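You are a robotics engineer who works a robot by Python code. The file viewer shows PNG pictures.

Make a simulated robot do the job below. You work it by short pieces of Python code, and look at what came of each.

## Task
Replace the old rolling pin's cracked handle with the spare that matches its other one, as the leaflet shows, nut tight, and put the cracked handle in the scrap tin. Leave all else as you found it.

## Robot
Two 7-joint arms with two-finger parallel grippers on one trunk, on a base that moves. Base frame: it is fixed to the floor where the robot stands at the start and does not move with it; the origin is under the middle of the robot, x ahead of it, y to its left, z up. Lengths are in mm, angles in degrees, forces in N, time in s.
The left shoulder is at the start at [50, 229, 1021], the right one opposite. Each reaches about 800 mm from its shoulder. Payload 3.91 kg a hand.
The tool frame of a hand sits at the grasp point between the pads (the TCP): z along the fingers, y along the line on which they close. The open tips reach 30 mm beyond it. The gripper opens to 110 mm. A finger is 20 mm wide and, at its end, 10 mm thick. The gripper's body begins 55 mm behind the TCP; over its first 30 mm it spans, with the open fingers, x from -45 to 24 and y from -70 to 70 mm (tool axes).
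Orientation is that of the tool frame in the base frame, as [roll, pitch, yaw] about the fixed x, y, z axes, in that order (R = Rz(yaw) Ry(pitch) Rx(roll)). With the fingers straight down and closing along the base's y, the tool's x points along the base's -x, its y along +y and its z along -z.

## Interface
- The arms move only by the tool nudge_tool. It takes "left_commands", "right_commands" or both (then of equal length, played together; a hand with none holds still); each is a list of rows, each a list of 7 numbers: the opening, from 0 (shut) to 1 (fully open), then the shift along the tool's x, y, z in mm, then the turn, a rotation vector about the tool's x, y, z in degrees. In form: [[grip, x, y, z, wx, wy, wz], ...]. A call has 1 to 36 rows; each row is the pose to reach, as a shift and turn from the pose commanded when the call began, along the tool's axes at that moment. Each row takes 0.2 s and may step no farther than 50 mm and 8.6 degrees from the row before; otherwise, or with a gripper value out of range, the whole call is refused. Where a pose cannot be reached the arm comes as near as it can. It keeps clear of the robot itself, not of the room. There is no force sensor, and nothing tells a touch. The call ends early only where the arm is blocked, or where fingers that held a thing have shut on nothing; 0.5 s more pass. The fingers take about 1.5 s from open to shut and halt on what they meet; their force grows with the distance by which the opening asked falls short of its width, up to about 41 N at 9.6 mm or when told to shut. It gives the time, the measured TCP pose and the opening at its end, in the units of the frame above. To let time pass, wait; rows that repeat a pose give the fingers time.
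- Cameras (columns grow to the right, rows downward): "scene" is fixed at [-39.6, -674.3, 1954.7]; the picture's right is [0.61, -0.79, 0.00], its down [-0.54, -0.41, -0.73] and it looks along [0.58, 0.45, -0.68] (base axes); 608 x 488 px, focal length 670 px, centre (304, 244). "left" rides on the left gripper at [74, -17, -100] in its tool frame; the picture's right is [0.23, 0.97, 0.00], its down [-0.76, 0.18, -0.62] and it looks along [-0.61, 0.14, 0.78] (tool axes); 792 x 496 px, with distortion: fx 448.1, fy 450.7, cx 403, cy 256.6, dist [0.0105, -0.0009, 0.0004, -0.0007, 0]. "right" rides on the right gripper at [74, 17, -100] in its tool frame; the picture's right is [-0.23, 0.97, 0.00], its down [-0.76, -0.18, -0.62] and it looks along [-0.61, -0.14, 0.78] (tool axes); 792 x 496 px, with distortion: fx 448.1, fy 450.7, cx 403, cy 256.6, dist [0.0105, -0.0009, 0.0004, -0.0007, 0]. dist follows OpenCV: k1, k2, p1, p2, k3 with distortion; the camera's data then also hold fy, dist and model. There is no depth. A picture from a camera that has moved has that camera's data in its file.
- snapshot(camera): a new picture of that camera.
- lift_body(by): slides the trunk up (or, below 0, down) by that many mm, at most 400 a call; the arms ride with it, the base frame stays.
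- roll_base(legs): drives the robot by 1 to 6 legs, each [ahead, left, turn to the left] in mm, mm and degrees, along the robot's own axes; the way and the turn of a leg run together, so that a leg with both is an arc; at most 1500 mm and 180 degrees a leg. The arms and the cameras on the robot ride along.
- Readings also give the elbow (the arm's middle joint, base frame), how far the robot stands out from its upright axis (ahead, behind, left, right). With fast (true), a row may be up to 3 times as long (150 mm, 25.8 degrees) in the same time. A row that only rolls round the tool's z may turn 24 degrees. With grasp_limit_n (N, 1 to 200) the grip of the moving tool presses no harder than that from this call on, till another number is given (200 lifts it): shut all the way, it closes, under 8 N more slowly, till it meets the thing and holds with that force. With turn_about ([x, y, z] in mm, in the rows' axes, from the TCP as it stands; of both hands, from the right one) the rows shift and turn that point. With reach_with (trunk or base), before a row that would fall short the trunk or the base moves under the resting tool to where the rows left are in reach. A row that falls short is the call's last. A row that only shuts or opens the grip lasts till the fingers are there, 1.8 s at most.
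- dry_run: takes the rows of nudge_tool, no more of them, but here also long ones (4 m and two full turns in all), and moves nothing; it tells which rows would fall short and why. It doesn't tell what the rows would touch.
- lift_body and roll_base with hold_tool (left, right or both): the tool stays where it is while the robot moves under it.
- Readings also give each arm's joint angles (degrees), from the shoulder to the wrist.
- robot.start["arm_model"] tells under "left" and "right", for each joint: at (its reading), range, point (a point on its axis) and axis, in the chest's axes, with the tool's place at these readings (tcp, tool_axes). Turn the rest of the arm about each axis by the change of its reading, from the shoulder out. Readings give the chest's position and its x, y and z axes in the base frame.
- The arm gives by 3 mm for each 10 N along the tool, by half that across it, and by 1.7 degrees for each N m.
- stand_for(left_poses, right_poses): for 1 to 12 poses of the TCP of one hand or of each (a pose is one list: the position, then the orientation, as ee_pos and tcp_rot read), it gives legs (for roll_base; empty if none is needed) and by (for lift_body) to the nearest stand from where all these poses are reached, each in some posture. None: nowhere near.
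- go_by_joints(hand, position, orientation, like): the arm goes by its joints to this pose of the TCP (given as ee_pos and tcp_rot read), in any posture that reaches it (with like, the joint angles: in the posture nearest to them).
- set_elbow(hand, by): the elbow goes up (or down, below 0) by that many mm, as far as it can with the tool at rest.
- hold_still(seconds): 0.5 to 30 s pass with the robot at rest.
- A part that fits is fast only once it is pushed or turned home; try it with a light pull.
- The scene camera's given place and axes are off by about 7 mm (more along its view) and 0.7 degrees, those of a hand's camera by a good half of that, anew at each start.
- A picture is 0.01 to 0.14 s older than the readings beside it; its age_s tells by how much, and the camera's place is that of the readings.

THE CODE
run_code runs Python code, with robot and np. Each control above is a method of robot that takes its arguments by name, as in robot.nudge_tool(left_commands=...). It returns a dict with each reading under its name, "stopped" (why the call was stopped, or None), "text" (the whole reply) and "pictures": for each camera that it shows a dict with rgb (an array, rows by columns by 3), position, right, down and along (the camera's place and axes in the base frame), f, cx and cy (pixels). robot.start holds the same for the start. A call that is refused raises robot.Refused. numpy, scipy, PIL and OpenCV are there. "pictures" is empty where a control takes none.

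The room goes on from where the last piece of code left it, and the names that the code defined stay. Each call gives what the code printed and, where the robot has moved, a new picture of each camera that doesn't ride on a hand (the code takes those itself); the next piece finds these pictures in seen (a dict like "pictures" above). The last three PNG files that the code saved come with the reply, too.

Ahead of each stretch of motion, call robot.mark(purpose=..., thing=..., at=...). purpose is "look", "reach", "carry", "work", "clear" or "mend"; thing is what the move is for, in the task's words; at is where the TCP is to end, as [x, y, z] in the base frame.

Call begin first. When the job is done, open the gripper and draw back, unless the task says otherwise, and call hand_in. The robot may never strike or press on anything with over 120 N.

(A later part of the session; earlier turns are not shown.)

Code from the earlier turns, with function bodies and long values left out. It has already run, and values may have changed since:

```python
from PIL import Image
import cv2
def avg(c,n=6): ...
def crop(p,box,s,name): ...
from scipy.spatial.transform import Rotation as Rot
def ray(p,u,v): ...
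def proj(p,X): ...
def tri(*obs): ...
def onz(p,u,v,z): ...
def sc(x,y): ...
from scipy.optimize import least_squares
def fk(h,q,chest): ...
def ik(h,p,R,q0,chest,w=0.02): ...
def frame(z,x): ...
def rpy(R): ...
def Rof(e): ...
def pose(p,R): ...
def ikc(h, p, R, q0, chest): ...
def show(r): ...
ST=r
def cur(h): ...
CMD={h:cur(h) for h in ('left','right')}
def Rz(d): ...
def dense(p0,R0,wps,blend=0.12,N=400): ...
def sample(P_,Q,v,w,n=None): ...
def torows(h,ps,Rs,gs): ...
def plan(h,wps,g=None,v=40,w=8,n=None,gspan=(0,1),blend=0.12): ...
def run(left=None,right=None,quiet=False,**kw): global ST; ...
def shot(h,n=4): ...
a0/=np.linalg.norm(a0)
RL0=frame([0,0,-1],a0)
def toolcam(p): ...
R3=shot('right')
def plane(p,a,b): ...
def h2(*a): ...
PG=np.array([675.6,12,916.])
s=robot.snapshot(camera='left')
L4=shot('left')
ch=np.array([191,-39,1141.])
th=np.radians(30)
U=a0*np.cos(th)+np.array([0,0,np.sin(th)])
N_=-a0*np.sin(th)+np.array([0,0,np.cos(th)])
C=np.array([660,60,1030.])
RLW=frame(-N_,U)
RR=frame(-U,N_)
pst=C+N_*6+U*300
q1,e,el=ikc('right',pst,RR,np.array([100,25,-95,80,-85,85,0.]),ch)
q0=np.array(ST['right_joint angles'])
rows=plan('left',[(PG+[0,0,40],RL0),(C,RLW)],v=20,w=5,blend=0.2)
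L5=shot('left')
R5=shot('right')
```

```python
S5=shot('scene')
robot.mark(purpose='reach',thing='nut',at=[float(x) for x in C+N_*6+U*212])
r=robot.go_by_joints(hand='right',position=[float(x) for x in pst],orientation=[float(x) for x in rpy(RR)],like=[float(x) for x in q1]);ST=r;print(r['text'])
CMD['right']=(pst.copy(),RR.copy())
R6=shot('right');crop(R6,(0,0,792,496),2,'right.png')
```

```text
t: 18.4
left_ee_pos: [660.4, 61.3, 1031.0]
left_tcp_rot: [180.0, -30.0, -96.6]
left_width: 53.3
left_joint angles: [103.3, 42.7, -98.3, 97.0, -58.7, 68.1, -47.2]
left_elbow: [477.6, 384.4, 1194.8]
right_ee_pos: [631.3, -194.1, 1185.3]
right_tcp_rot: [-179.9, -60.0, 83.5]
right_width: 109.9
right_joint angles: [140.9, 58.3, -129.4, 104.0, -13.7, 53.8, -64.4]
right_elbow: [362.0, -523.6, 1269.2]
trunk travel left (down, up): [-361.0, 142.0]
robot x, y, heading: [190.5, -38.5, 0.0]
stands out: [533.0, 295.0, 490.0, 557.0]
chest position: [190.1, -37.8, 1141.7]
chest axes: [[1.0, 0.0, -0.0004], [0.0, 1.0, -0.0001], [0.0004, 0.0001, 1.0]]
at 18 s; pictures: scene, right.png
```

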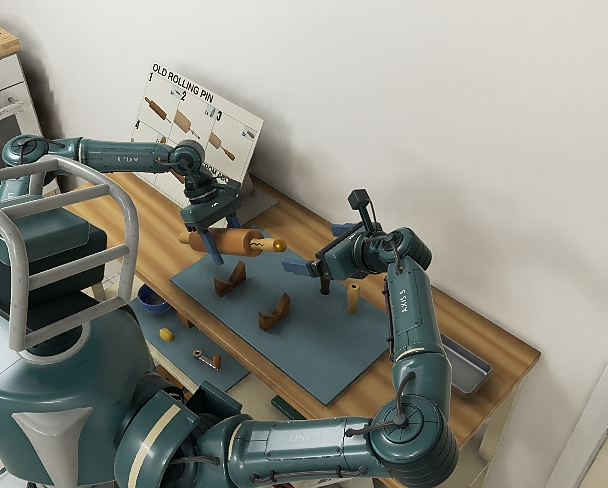

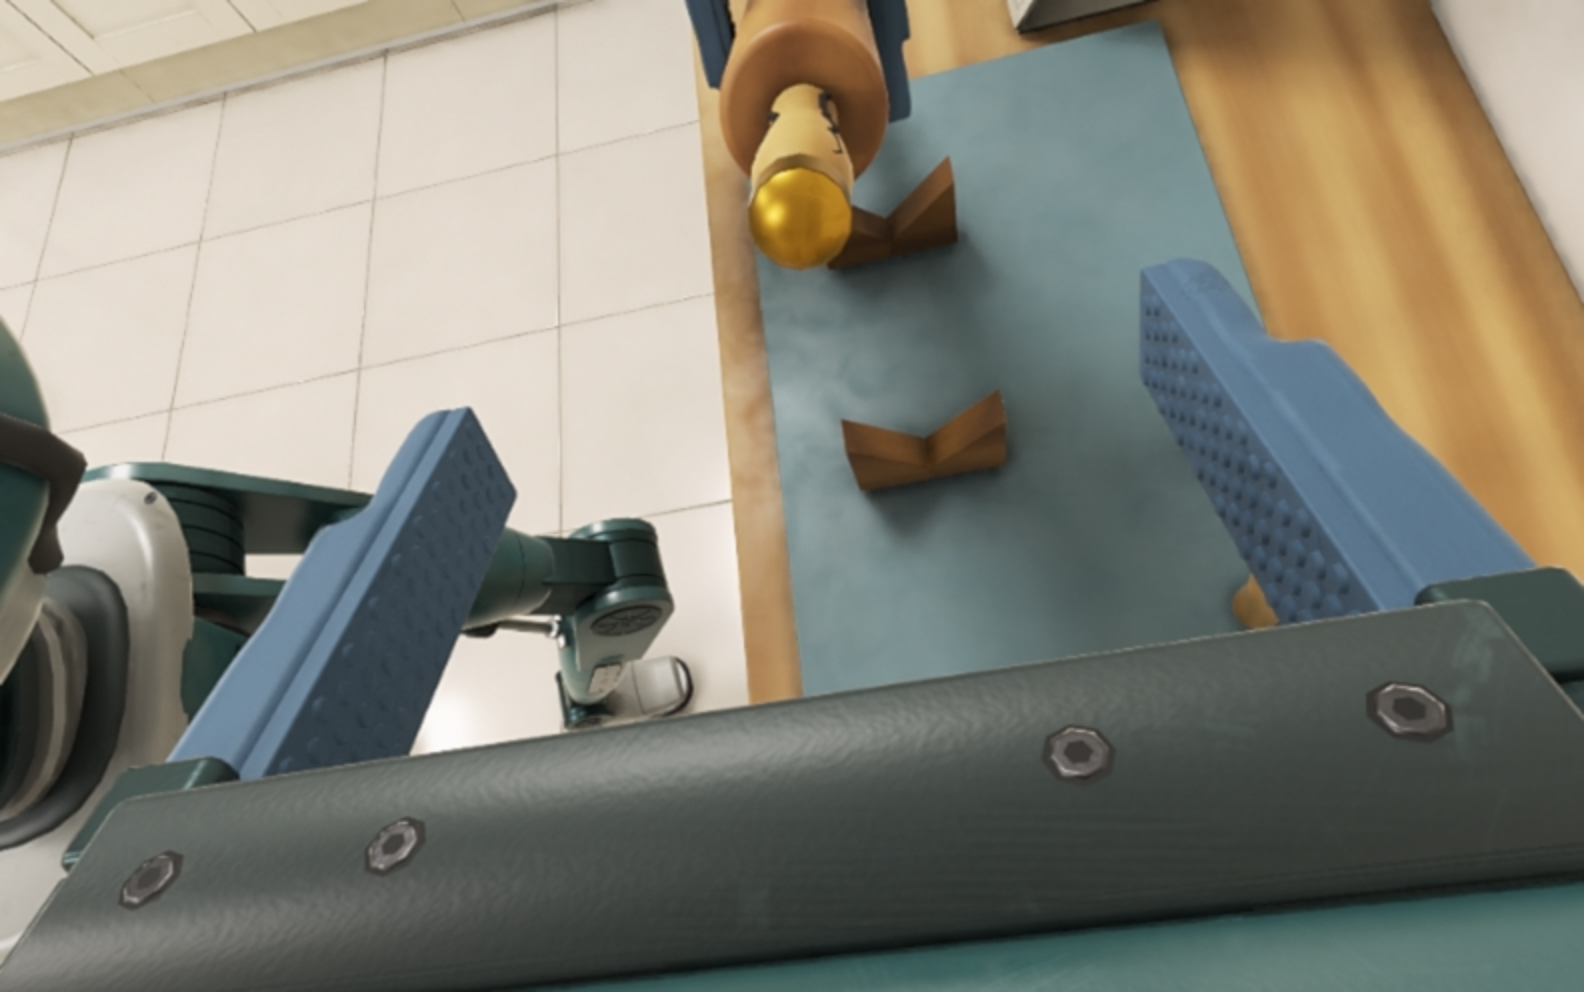

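```python
R6['cmd']=CMD['right']
_shot=shot
def shot(h,n=4):
    p=_shot(h,n)
    if h!='scene': p['cmd']=CMD[h]
    return p
r=run(right=plan('right',[(pst-U*35,RR@Rz(112))],g=0.6,w=8.5))
R7=shot('right');crop(R7,(0,0,792,496),2,'a.png')
r=run(right=plan('right',[(pst-U*60,RR@Rz(224))],g=0.42,w=8.5));print(r['text'])
R8=shot('right');crop(R8,(0,0,792,496),2,'b.png')
```

```text
right t 21.8 pos [ 635.5 -165.7 1166.7] w 65.7 q [136.3, 55.5, -126.9, 106.1, -14.4, 47.9, 47.7] 
   err(tool) [0.86 0.87 0.04] [-0.03 -0.04 -0.18] chest [192.0, -40.0, 1141.9]
right t 25.3 pos [ 637.6 -143.8 1154.2] w 46.5 q [138.7, 50.2, -132.8, 106.8, -6.8, 43.3, 153.8] 
   err(tool) [ 0.58 -0.77  0.34] [-0.13 -0.01  0.18] chest [192.3, -39.7, 1140.7]
t: 25.3
left_ee_pos: [660.4, 61.3, 1031.0]
left_tcp_rot: [180.0, -30.0, -96.6]
left_width: 53.3
left_joint angles: [103.3, 42.6, -98.3, 97.0, -58.7, 68.1, -47.2]
left_elbow: [477.6, 384.4, 1194.8]
right_ee_pos: [637.6, -143.8, 1154.2]
right_tcp_rot: [129.5, 38.4, -159.1]
right_width: 46.5
right_joint angles: [138.7, 50.2, -132.8, 106.8, -6.8, 43.3, 153.8]
right_elbow: [391.8, -497.1, 1291.8]
right joints allow a turn about the tool's z of: [30.0, -360.0]
trunk travel left (down, up): [-361.0, 142.0]
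robot x, y, heading: [190.5, -38.5, 0.0]
stands out: [533.0, 295.0, 490.0, 532.0]
chest position: [192.3, -39.7, 1140.7]
chest axes: [[1.0, 0.0, -0.0005], [0.0, 1.0, -0.0001], [0.0005, 0.0001, 1.0]]
at 25 s; pictures: scene, a.png, b.png
```

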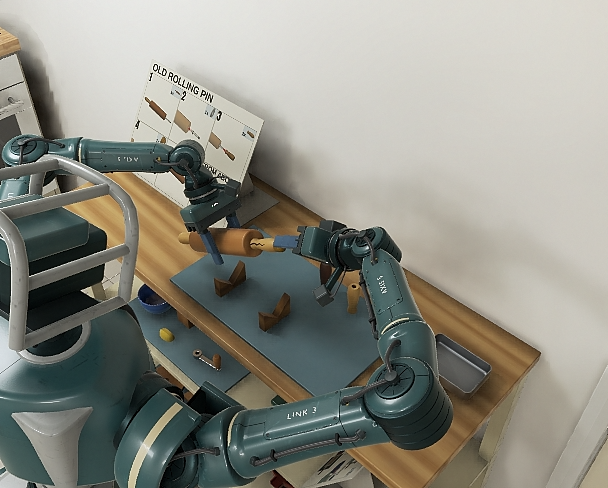

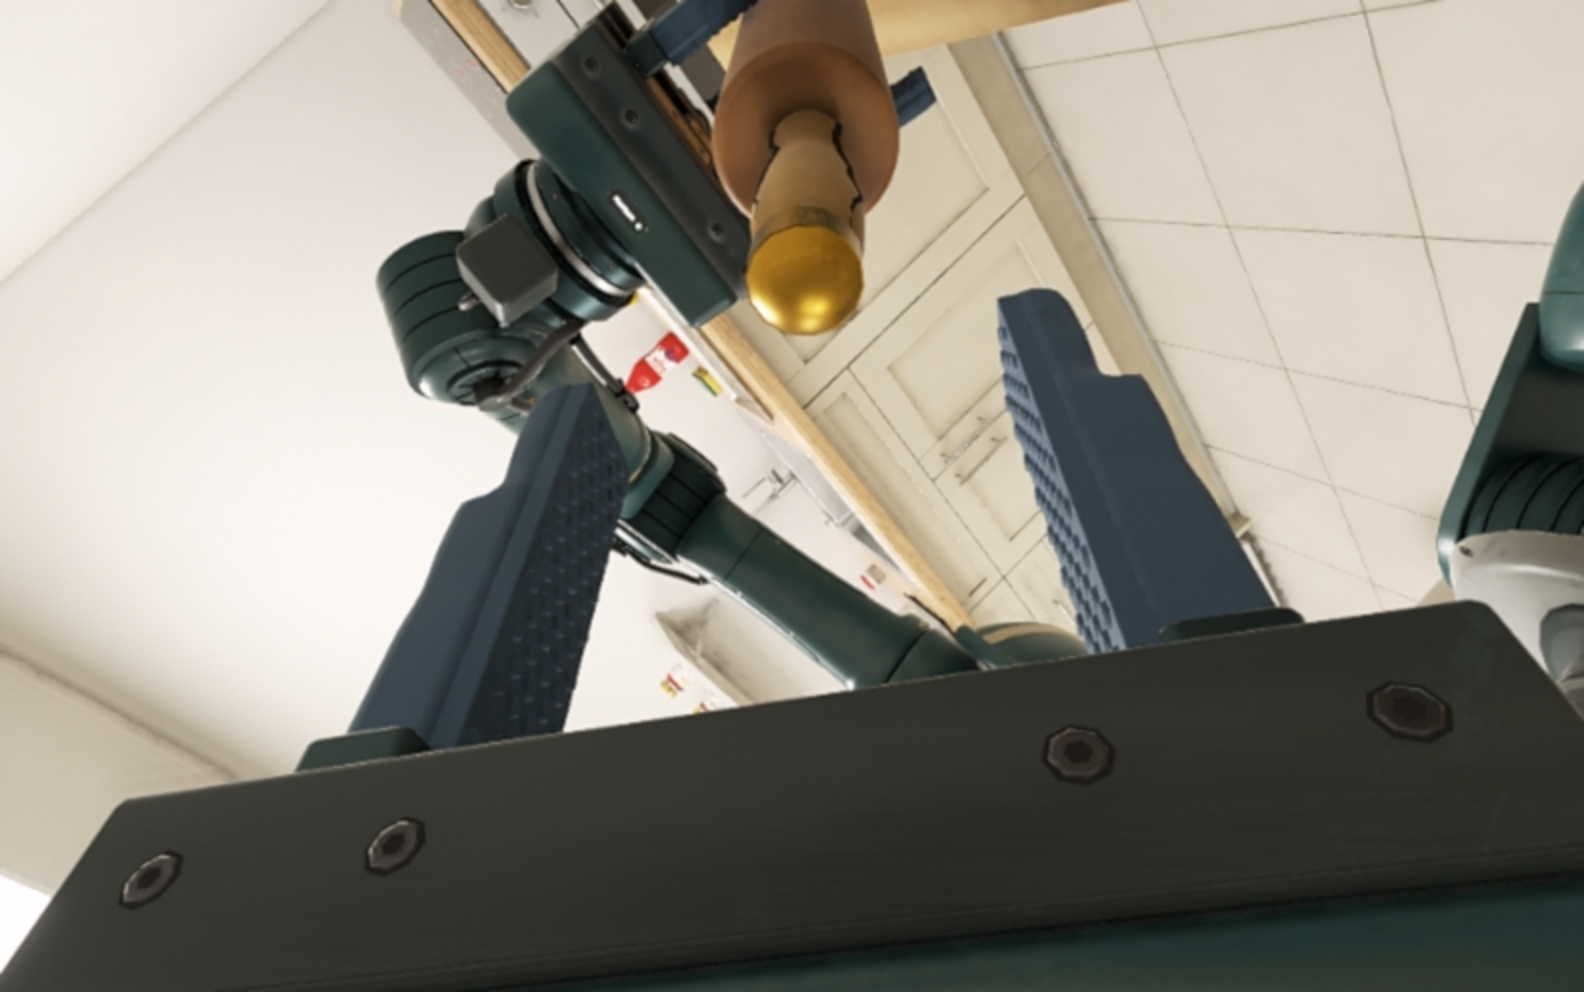

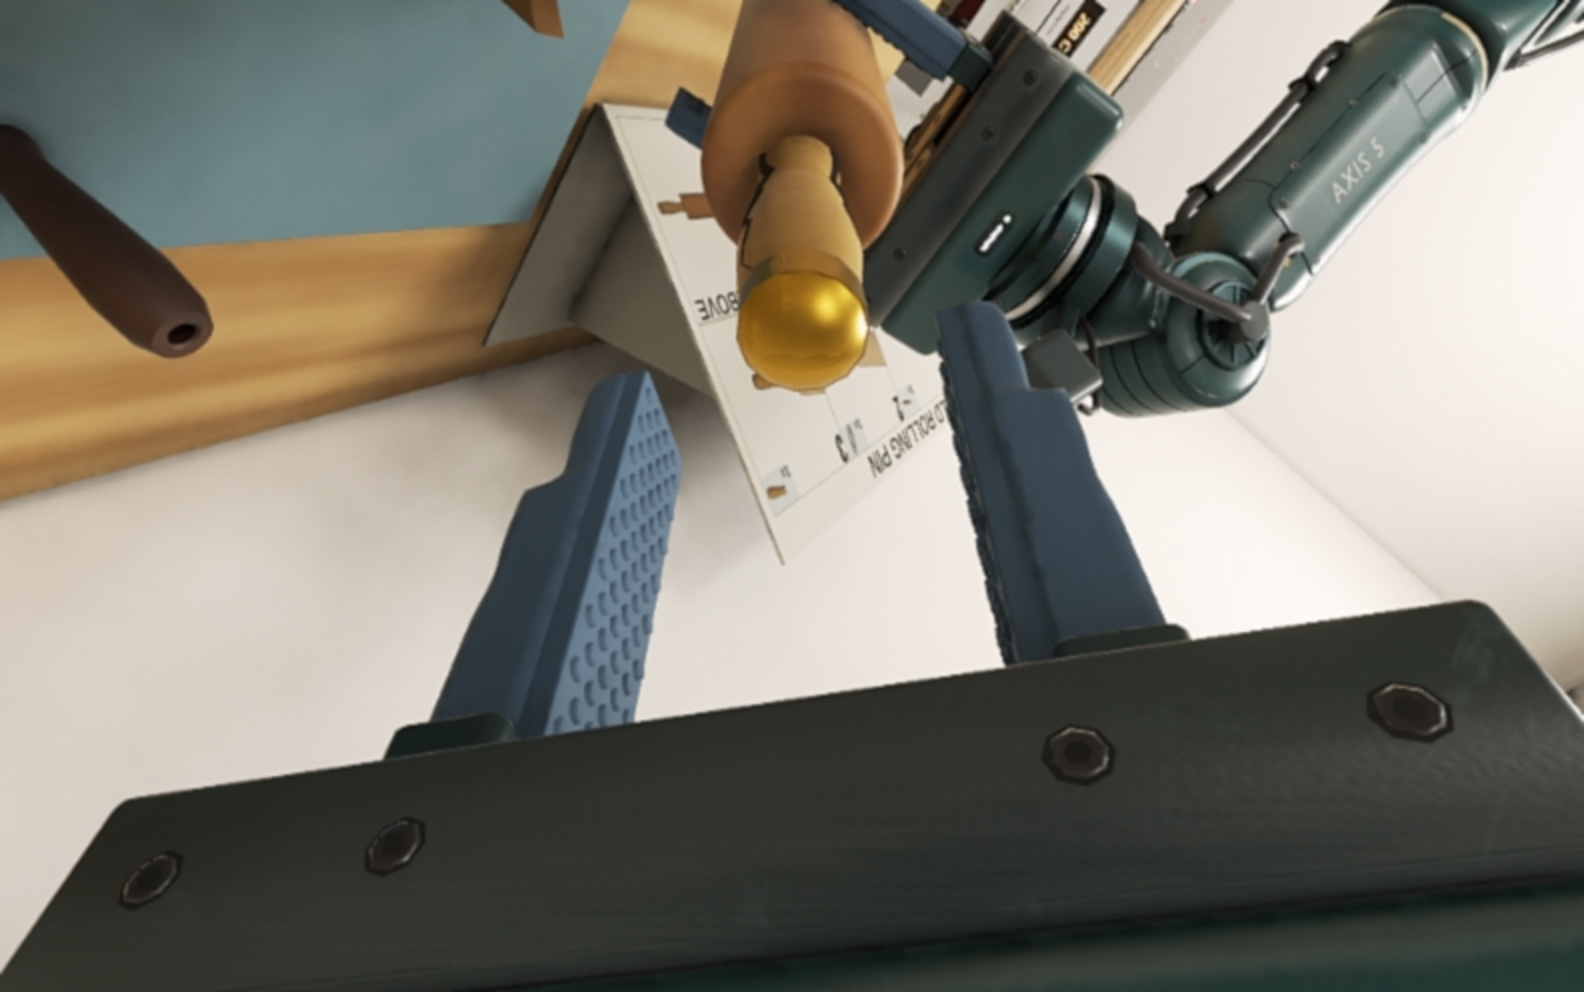

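```python
from PIL import ImageDraw
def gcrop(p,box,s,name=None,curves=None,grid=10):
    im=Image.fromarray(p['rgb']).crop(box);im=im.resize((int(im.width*s),int(im.height*s)),Image.BICUBIC)
    d=ImageDraw.Draw(im)
    if grid:
        for x in range((box[0]//grid+1)*grid,box[2],grid):
            X=(x+.5-box[0])*s;d.line([(X,0),(X,8)],fill='red');d.text((X+2,8),str(x),fill='red')
        for y in range((box[1]//grid+1)*grid,box[3],grid):
            Y=(y+.5-box[1])*s;d.line([(0,Y),(8,Y)],fill='red');d.text((10,Y-5),str(y),fill='red')
    for c,col in (curves or []):
        for u,v in c:
            X,Y=(u+.5-box[0])*s,(v+.5-box[1])*s;d.ellipse([X-1.3,Y-1.3,X+1.3,Y+1.3],fill=col)
    if name: im.save(name)
    return im
for p,n in ((R6,'a'),(R7,'b'),(R8,'c')):
    gcrop(p,(340,0,470,200),6,n+'.png',grid=0)
    t=toolcam(p);print(t['position'],np.round(t['right'],4).tolist(),np.round(t['down'],4).tolist(),np.round(t['along'],4).tolist())
```

```text
[  71.78   16.94 -100.7 ] [-0.2269, 0.9739, 0.0006] [-0.7623, -0.1771, -0.6225] [-0.6062, -0.1416, 0.7826]
[  72.08   17.56 -100.23] [-0.2287, 0.9735, 0.002] [-0.7617, -0.1776, -0.6231] [-0.6063, -0.1439, 0.7821]
[  73.56   16.97 -100.16] [-0.2273, 0.9738, -0.0002] [-0.763, -0.1782, -0.6214] [-0.6052, -0.1411, 0.7835]
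at 25 s; pictures: a.png, b.png, c.png
```

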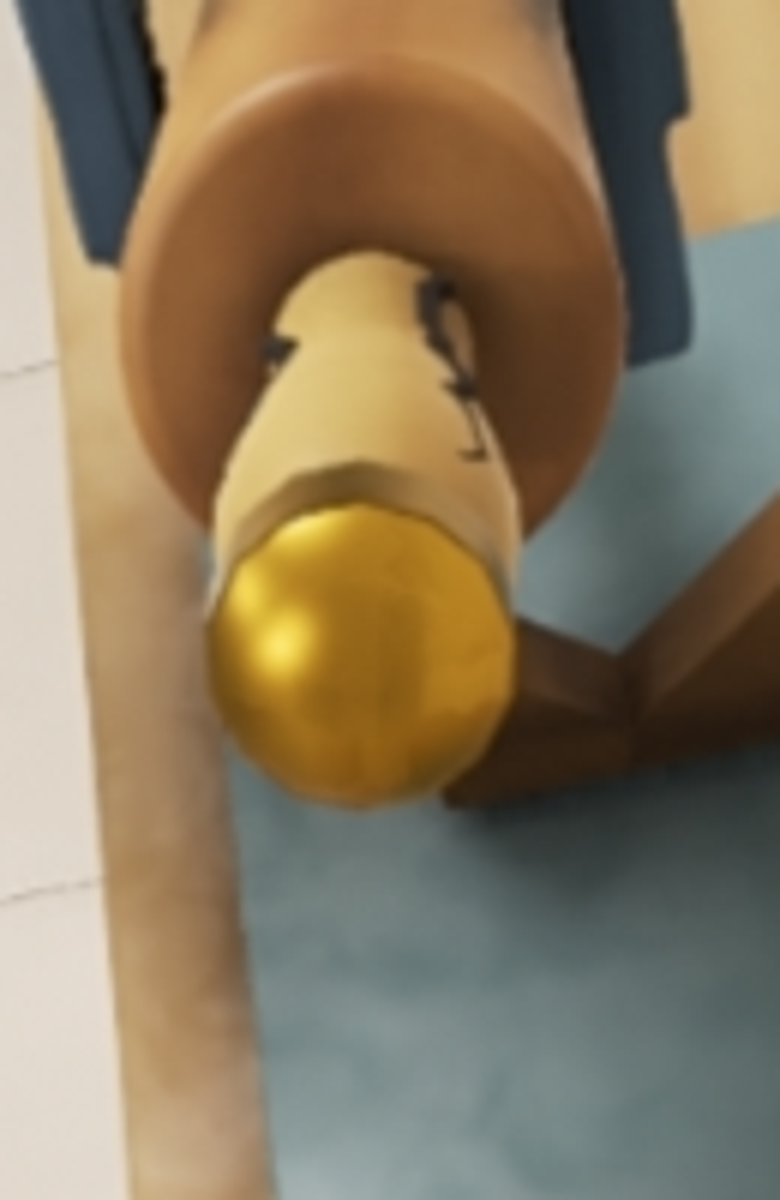

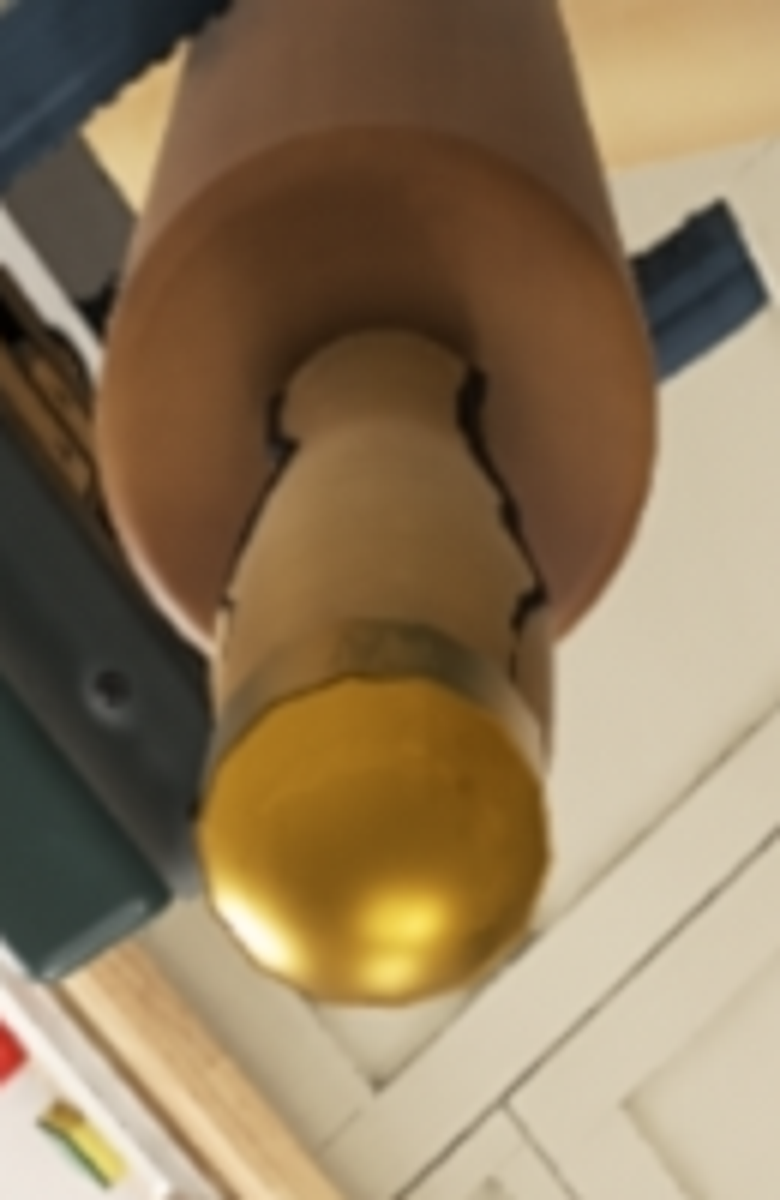

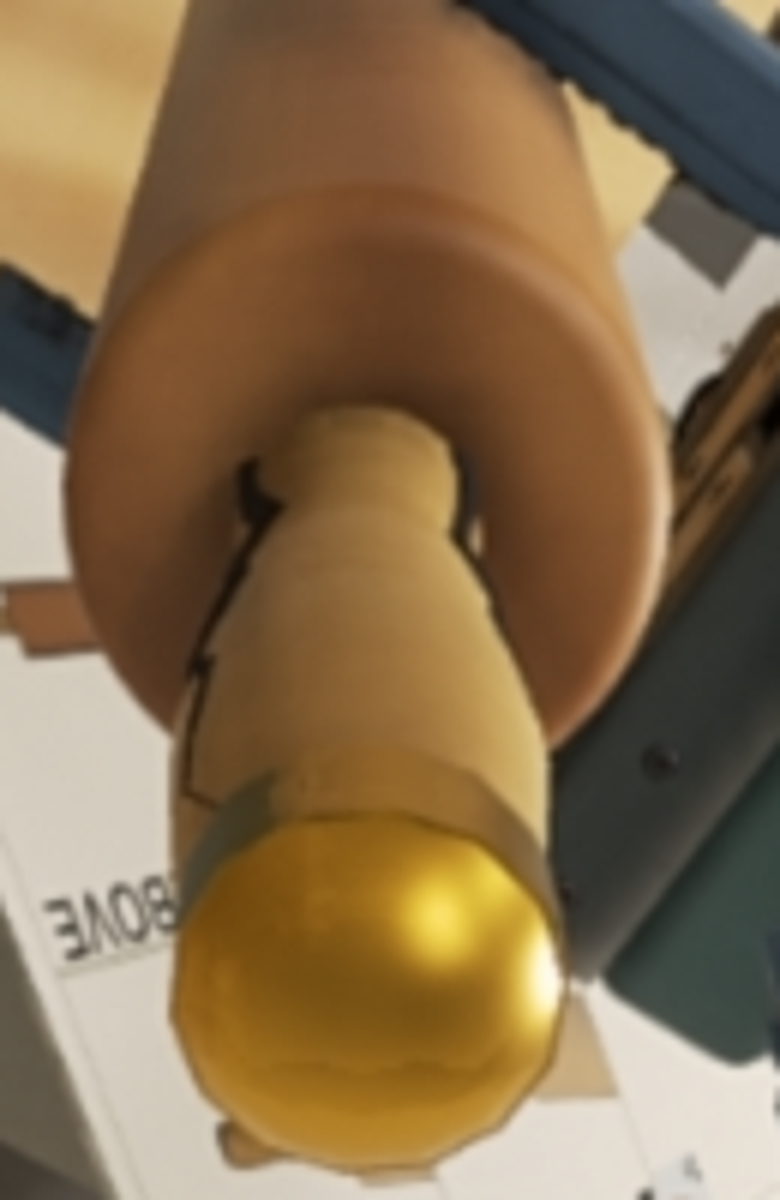

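```python
gcrop(R8,(360,118,442,202),13,'a.png',grid=10)
gcrop(R7,(365,98,440,174),13,'b.png',grid=10)
gcrop(R8,(290,140,520,260),6,'c.png',grid=10)
```

```text
at 25 s; pictures: a.png, b.png, c.png
```

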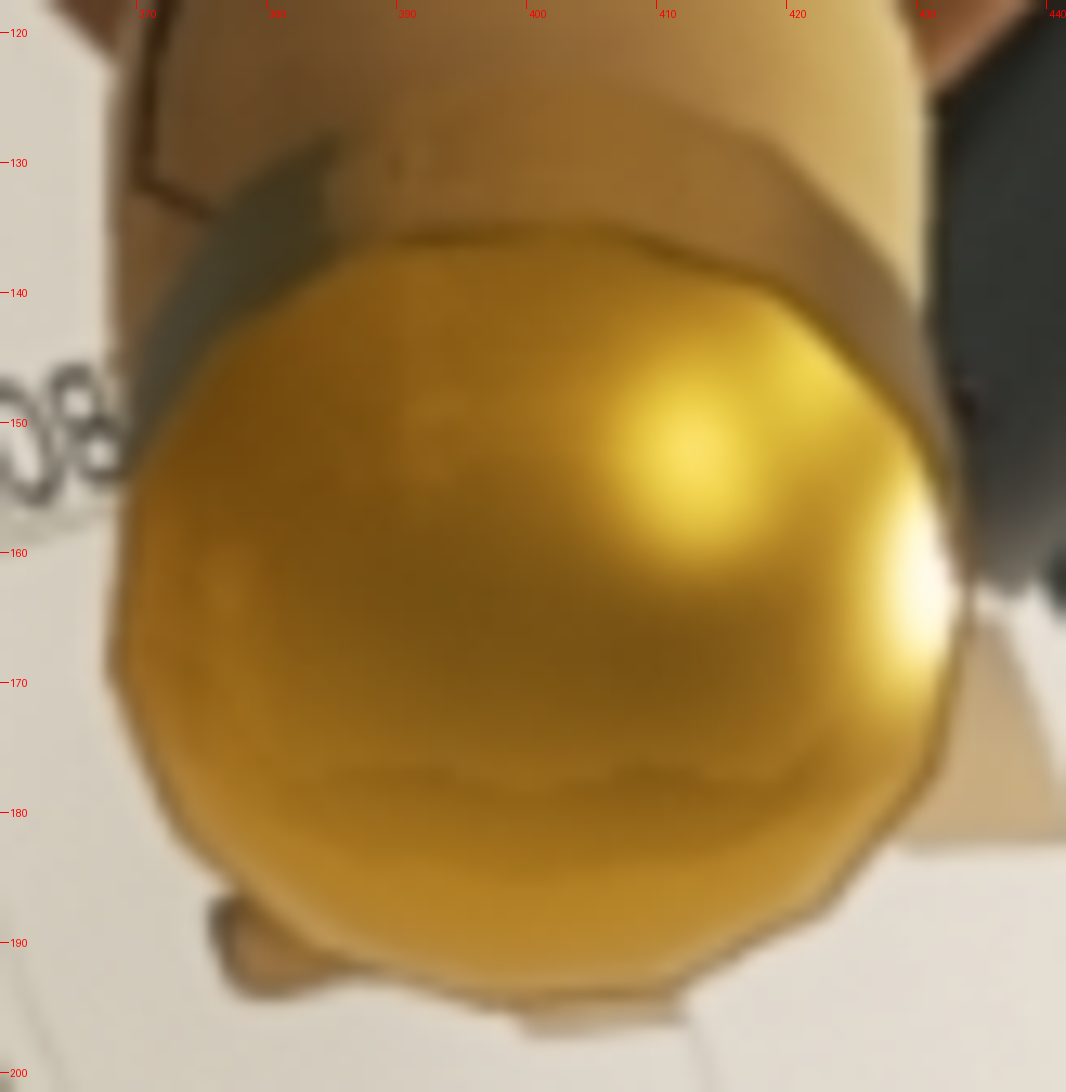

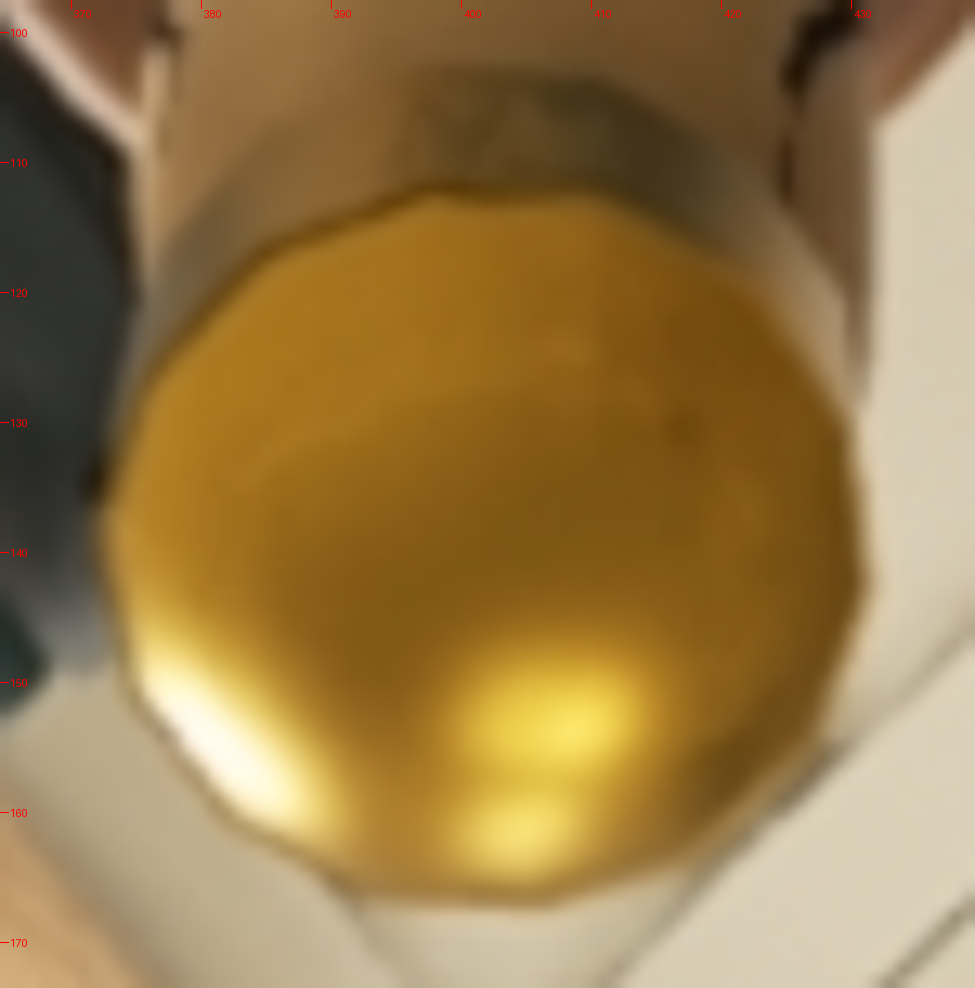

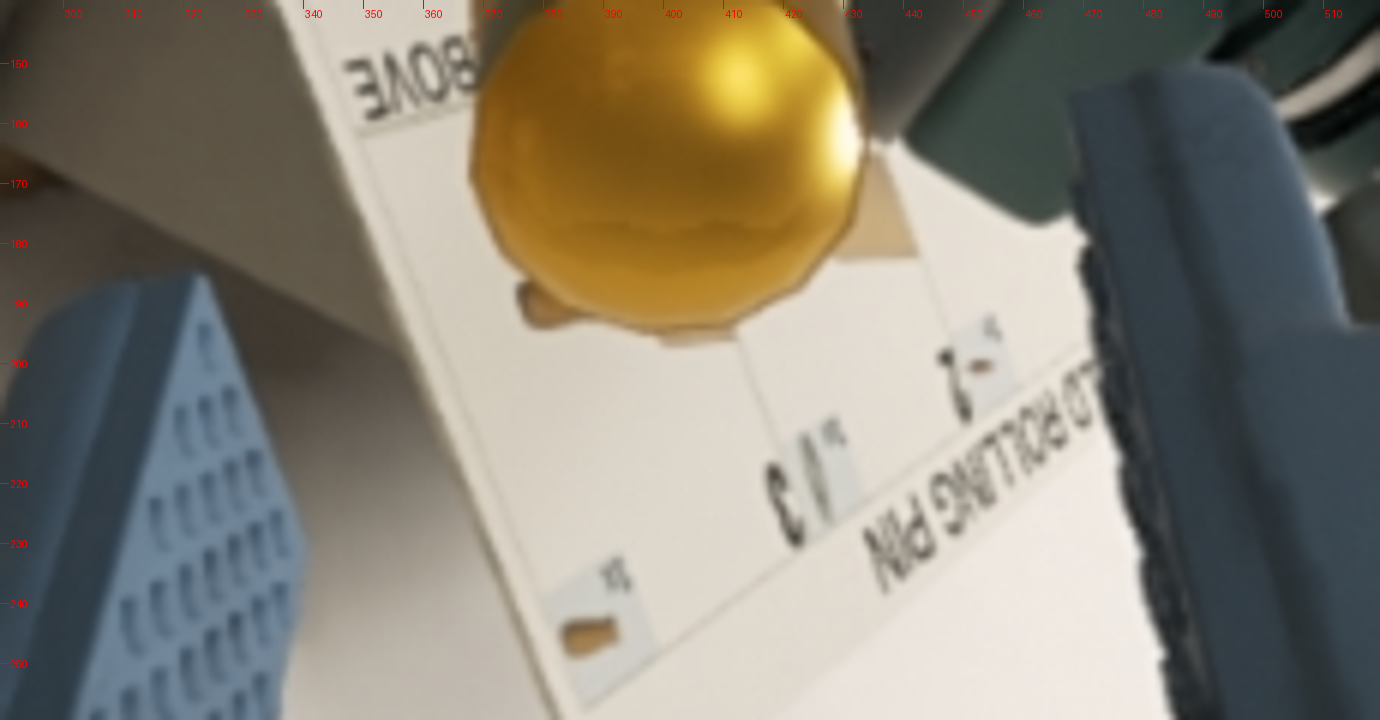

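```python
def cc(pts,o,s): return np.array(pts,float)/s+np.array(o)-.5
Mn_p=np.array([73.6,17,-100.2])
Mn_R=Rot.from_matrix([np.stack([toolcam(p)[k] for k in ('right','down','along')],1) for p in (R3,R5,R6,R7,R8)]).mean().as_matrix()
def tcpest(p,usecmd=True):
    Rc=np.stack([p['right'],p['down'],p['along']],1);Rt_=Rc@Mn_R.T;pt=p['position']-Rt_@Mn_p
    ps=[p['tcp'][0],pt];Rs=[p['tcp'][1],Rt_];w=[1,.5]
    if usecmd and 'cmd' in p: ps.append(p['cmd'][0]);Rs.append(p['cmd'][1]);w.append(1)
    return np.average(ps,0,w),Rot.from_matrix(Rs).mean(w).as_matrix()
MOUNT=np.zeros(6)
def cam(p,m=None,d=np.zeros(6),T=None):
    m=MOUNT if m is None else m
    t,R=tcpest(p) if T is None else T
    t=t+d[:3];R=R@Rot.from_rotvec(np.radians(d[3:])).as_matrix()
    Rc=R@Mn_R@Rot.from_rotvec(np.radians(m[3:])).as_matrix()
    q=dict(p);q['position']=t+R@(Mn_p+m[:3]);q['right'],q['down'],q['along']=Rc.T
    return q
I0=(np.zeros(3),np.eye(3))
def rays(p,uv):
    K=np.array([[p['f'],0,p['cx']],[0,p.get('fy',p['f']),p['cy']],[0,0,1]])
    xy=cv2.undistortPoints(np.array(uv,float).reshape(-1,1,2),K,np.array(p.get('dist',np.zeros(5)),float))[:,0]
    d=p['along']+xy[:,:1]*p['right']+xy[:,1:]*p['down']
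    return p['position'],d/np.linalg.norm(d,axis=1)[:,None]
def rcirc(p,uv,c,u,r):
    o,d=rays(p,uv);t=((c-o)@u)/(d@u);X=o+d*t[:,None]
    return (np.linalg.norm(X-c,axis=1)-r)*p['f']/t
def rcyl(p,uv,c,u,r):
    o,d=rays(p,uv);n=np.cross(d,u);nn=np.linalg.norm(n,axis=1)
    t=np.einsum('ij,j->i',n,np.cross(c-o,u))/nn**2
    return (np.abs(n@(c-o))/nn-r)*p['f']/np.abs(t)
def circle(c,u,r,n=48):
    F=frame(u,[1,.01,.02]);a=np.linspace(0,2*np.pi,n,endpoint=False)
    return c+r*(np.outer(np.cos(a),F[:,0])+np.outer(np.sin(a),F[:,1]))
o6=(340,0)
OB=[dict(p=R6,nut=cc([(365,501),(432,519),(484,558),(516,640),(503,715),(440,788),(362,808),(290,790),(232,742),(207,660),(222,590),(300,513)],o6,6),nr=0.988,
   base=cc([(365,461),(303,474),(432,478)],o6,6),
   cyl=cc([(203,3),(165,110),(135,220),(558,5),(585,130),(610,240)],o6,6),end=cc([(120,350),(148,455),(200,528),(625,370),(590,470),(535,535)],o6,6)),
 dict(p=R7,nut=cc([(425,187),(603,192),(755,282),(848,420),(872,585),(820,735),(700,850),(540,908),(368,900),(225,828),(133,700),(100,530),(145,380),(265,250)],(365,98),13),nr=1,
   base=cc([(435,68),(603,78)],(365,98),13),
   cyl=cc([(186,50),(140,205),(557,3),(605,168),(627,245)],o6,6),end=cc([(97,420),(125,545),(200,645),(660,420),(630,545),(560,640)],o6,6)),
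 dict(p=R8,nut=cc([(392,237),(603,224),(785,293),(918,430),(972,600),(940,772),(828,912),(672,996),(485,1008),(175,835),(105,665),(128,485),(225,335)],(360,118),13),nr=1,
   base=cc([(770,142),(893,270),(245,185),(600,78)],(360,118),13),
   cyl=cc([(188,3),(143,175),(107,300),(568,88),(614,255),(640,350)],o6,6),end=cc([(65,490),(100,640),(168,728),(672,510),(640,645),(560,742)],o6,6))]
FO=[(109.9,[h2(469,407),h2(517,493),h2(1141,270),h2(1141,376)],[(1,-1),(-1,-1),(1,1),(-1,1)]),
    (66,[h2(592,383),h2(629,470),h2(998,298)],[(1,-1),(-1,-1),(1,1)]),
    (46.3,cc([(204,272),(308,543),(1068,97)],(290,140),6),[(1,-1),(-1,-1),(1,1)])]
W_=np.cross(-U,N_)  # tool y at RR
def unpack(x):
    c=C+N_*x[6]+W_*x[7]+U*x[8];u=U+N_*np.radians(x[9])+W_*np.radians(x[10]);return c,u/np.linalg.norm(u)
def res(x):
    m=x[:6];c,u=unpack(x);rn,hb,rb,le,fa,fd,fz=x[11:18];out=[m[:3]/2.5,m[3:]/.3,[(rb-27.3)/.5,(fa-9.5)/.7,(fd-0)/.5,(fz-30)/.4]]
    for i,o in enumerate(OB):
        d=x[18+6*i:24+6*i];q=cam(o['p'],m,d);out+=[d[:3]/.4,d[3:]/.1]
        out+=[rcirc(q,o['nut'],c,u,rn*o['nr'])/.4,rcirc(q,o['base'],c-u*hb,u,rn)/.6,rcyl(q,o['cyl'],c,u,rb)/.4,rcirc(q,o['end'],c-u*le,u,rb)/.6]
    q=cam(R8,m,T=I0)
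    for w,uv,sg in FO: out.append(((proj(q,[(a*fa,b*(w/2+fd),fz) for a,b in sg])-uv)/1.0).ravel())
    return np.concatenate(out)
x0=np.r_[np.zeros(6),6,0,190,0,0,13,10,27,90,9.5,0,30,np.zeros(18)]
s=least_squares(res,x0);x=s.x;sd=np.sqrt(np.diag(np.linalg.inv(s.jac.T@s.jac)))
print(x[:18]);print(sd[:18]);print(x[18:].reshape(3,6),np.sqrt(np.mean(s.fun**2)))
MOUNT=x[:6].copy();NC,UA=unpack(x);XB=x.copy()
q=cam(R8,MOUNT,x[30:36]);o,d=rays(q,OB[2]['nut']);X=o+d*(((NC-o)@UA)/(d@UA))[:,None]-NC
Xl=X@CMD['right'][1];ang=np.degrees(np.arctan2(Xl[:,1],Xl[:,0]));print(ang,ang%(360/14))
print('nut rim in tool',CMD['right'][1].T@(NC-CMD['right'][0]))
```

```text
[  2.19   1.48  -0.48  -0.07   0.16  -0.33   5.43  -0.81 190.31   0.12
  -0.28  12.37   9.79  26.84  91.19   9.35   0.71  30.01]
[0.6  0.32 0.83 0.16 0.11 0.11 0.26 0.26 0.79 0.07 0.07 0.08 0.32 0.23
 1.34 0.13 0.24 0.4 ]
[[ 0.17  0.   -0.13 -0.05 -0.02 -0.  ]
 [ 0.12  0.13 -0.09  0.03 -0.03 -0.  ]
 [-0.3  -0.13  0.22  0.    0.03  0.  ]] 0.5449657973352885
[  -5.42   21.4    46.61   72.6    98.06  123.52  149.32  174.3  -159.6
 -108.18  -81.44  -55.24  -30.61] [20.29 21.4  20.89 21.17 20.92 20.67 20.75 20.01 20.4  20.39 21.42 21.9
 20.82]
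nut rim in tool [ 0.97  0.18 49.69]
at 25 s; pictures: none, as the robot has not moved
```

```python
RA=frame(-UA,N_)       # coaxial frame, camera on top
roll0=224-4.8
PN=NC+UA*21.6           # TCP when gripping the tight nut
rows=plan('right',[(PN,RA@Rz(roll0))],g=0.33,v=15)
rows.append([0.0]+rows[-1][1:])
r=run(right=rows)
R9=shot('right');print(r['left_ee_pos'],r['left_tcp_rot'])
q=cam(R9);gcrop(R9,(290,0,520,290),4,'a.png',[(proj(q,circle(NC,UA,12.37)),'red'),(proj(q,circle(NC-UA*91.2,UA,26.84)),'lime')],grid=20)
```

```text
right t 26.9 pos [ 640.  -118.8 1140.6] w 23.5 q [135.1, 47.6, -130.4, 107.9, -7.6, 38.5, 149.5] 
   err(tool) [-0.71 -0.32  0.8 ] [-0.17  0.04 -0.16] chest [192.3, -39.8, 1140.7]
[660.5, 61.2, 1031.0] [180.0, -30.0, -96.5]
at 27 s; pictures: scene, a.png
```

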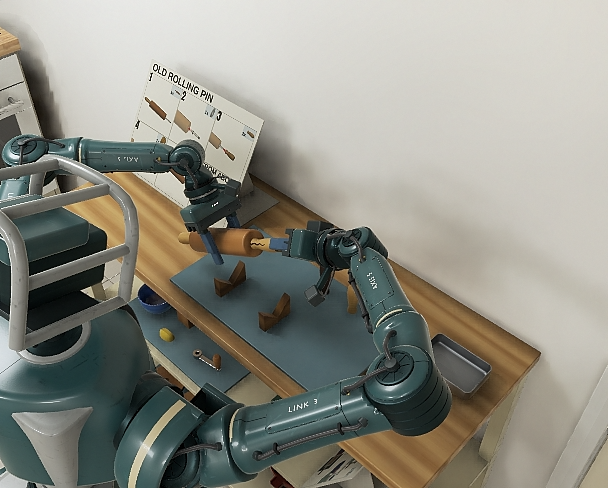

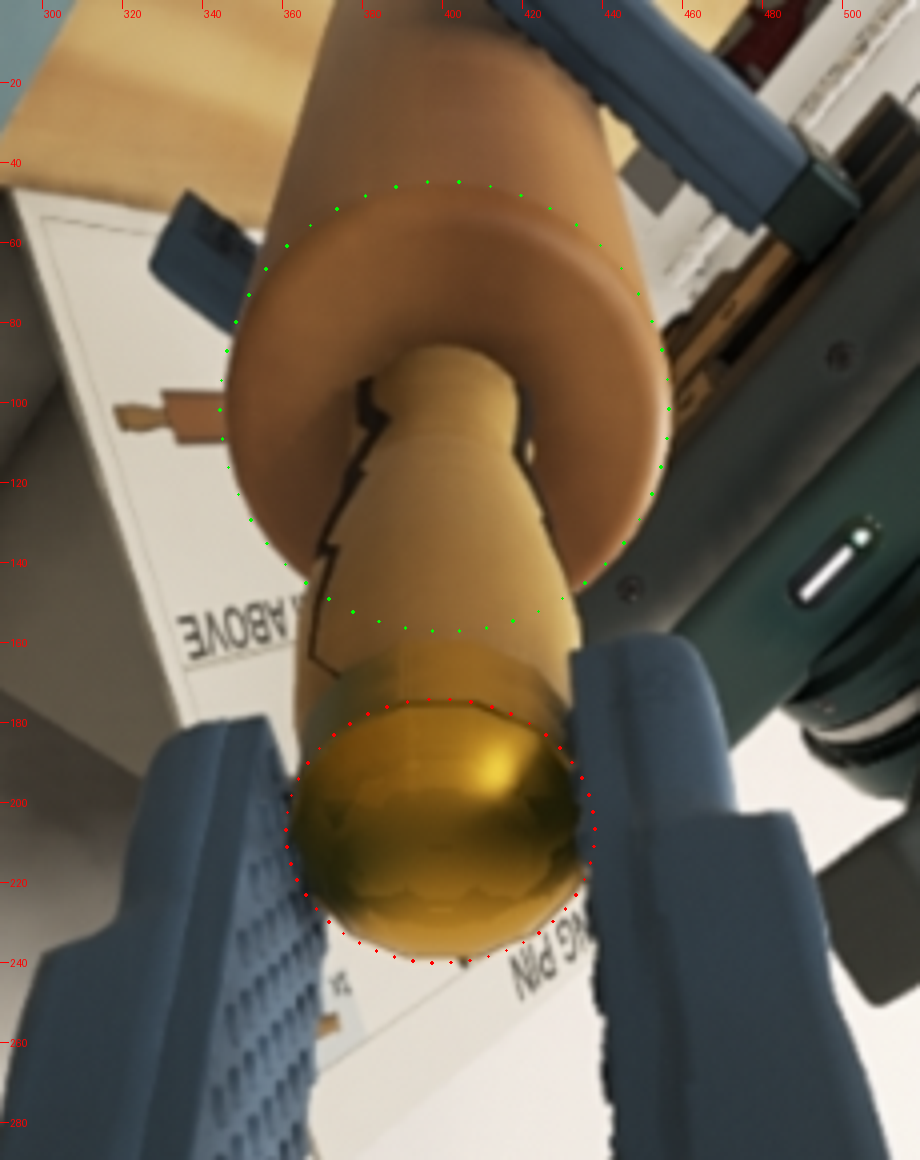

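```python
def rollrows(ang,dz=0,g=0.0,w=20,a0_=0,z0=0):
    def prof(n): return np.minimum(1,np.minimum(np.arange(1,n+1),np.arange(n,0,-1))/3)
    n=1
    while prof(n).sum()*w<abs(ang): n+=1
    f=np.cumsum(prof(n));f/=f[-1]
    return [[g,0,0,float(z0+dz*t),0,0,float(a0_+ang*t)] for t in f]
robot.mark(purpose='work',thing='nut',at=[float(x) for x in PN+UA*2])
try:
    r=run(right=rollrows(-308.6,-2.0))
    R10=shot('right');print(r['text'])
    q=cam(R10);gcrop(R10,(290,0,520,290),4,'a.png',[(proj(q,circle(NC,UA,12.37)),'red'),(proj(q,circle(NC-UA*91.2,UA,26.84)),'lime')],grid=20)
    L10=shot('left');crop(L10,(0,0,792,496),2,'left.png')
except robot.Refused as e: print('refused',e)
```

```text
right t 31.0 pos [ 639.9 -121.2 1140.5] w 23.2 q [85.6, 52.8, -66.4, 108.0, -57.0, 56.9, -121.5] 
   err(tool) [-0.88 -0.93  0.78] [-0.02  0.2   0.03] chest [191.7, -38.9, 1140.6]
t: 31.0
left_ee_pos: [662.0, 59.5, 1030.2]
left_tcp_rot: [-179.9, -30.1, -96.7]
left_width: 53.3
left_joint angles: [103.3, 42.7, -98.3, 97.1, -58.7, 68.1, -47.3]
left_elbow: [477.2, 386.2, 1193.8]
right_ee_pos: [639.9, -121.2, 1140.5]
right_tcp_rot: [120.1, -0.5, 173.3]
right_width: 23.2
right_joint angles: [85.6, 52.8, -66.4, 108.0, -57.0, 56.9, -121.5]
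right_elbow: [442.7, -504.3, 1132.9]
right joints allow a turn about the tool's z of: [350.0, -50.0]
trunk travel left (down, up): [-361.0, 142.0]
robot x, y, heading: [190.5, -38.5, 0.0]
stands out: [533.0, 295.0, 490.0, 535.0]
chest position: [191.7, -38.9, 1140.6]
chest axes: [[1.0, 0.0, -0.0006], [0.0, 1.0, 0.0], [0.0006, 0.0, 1.0]]
at 31 s; pictures: scene, a.png, left.png
```

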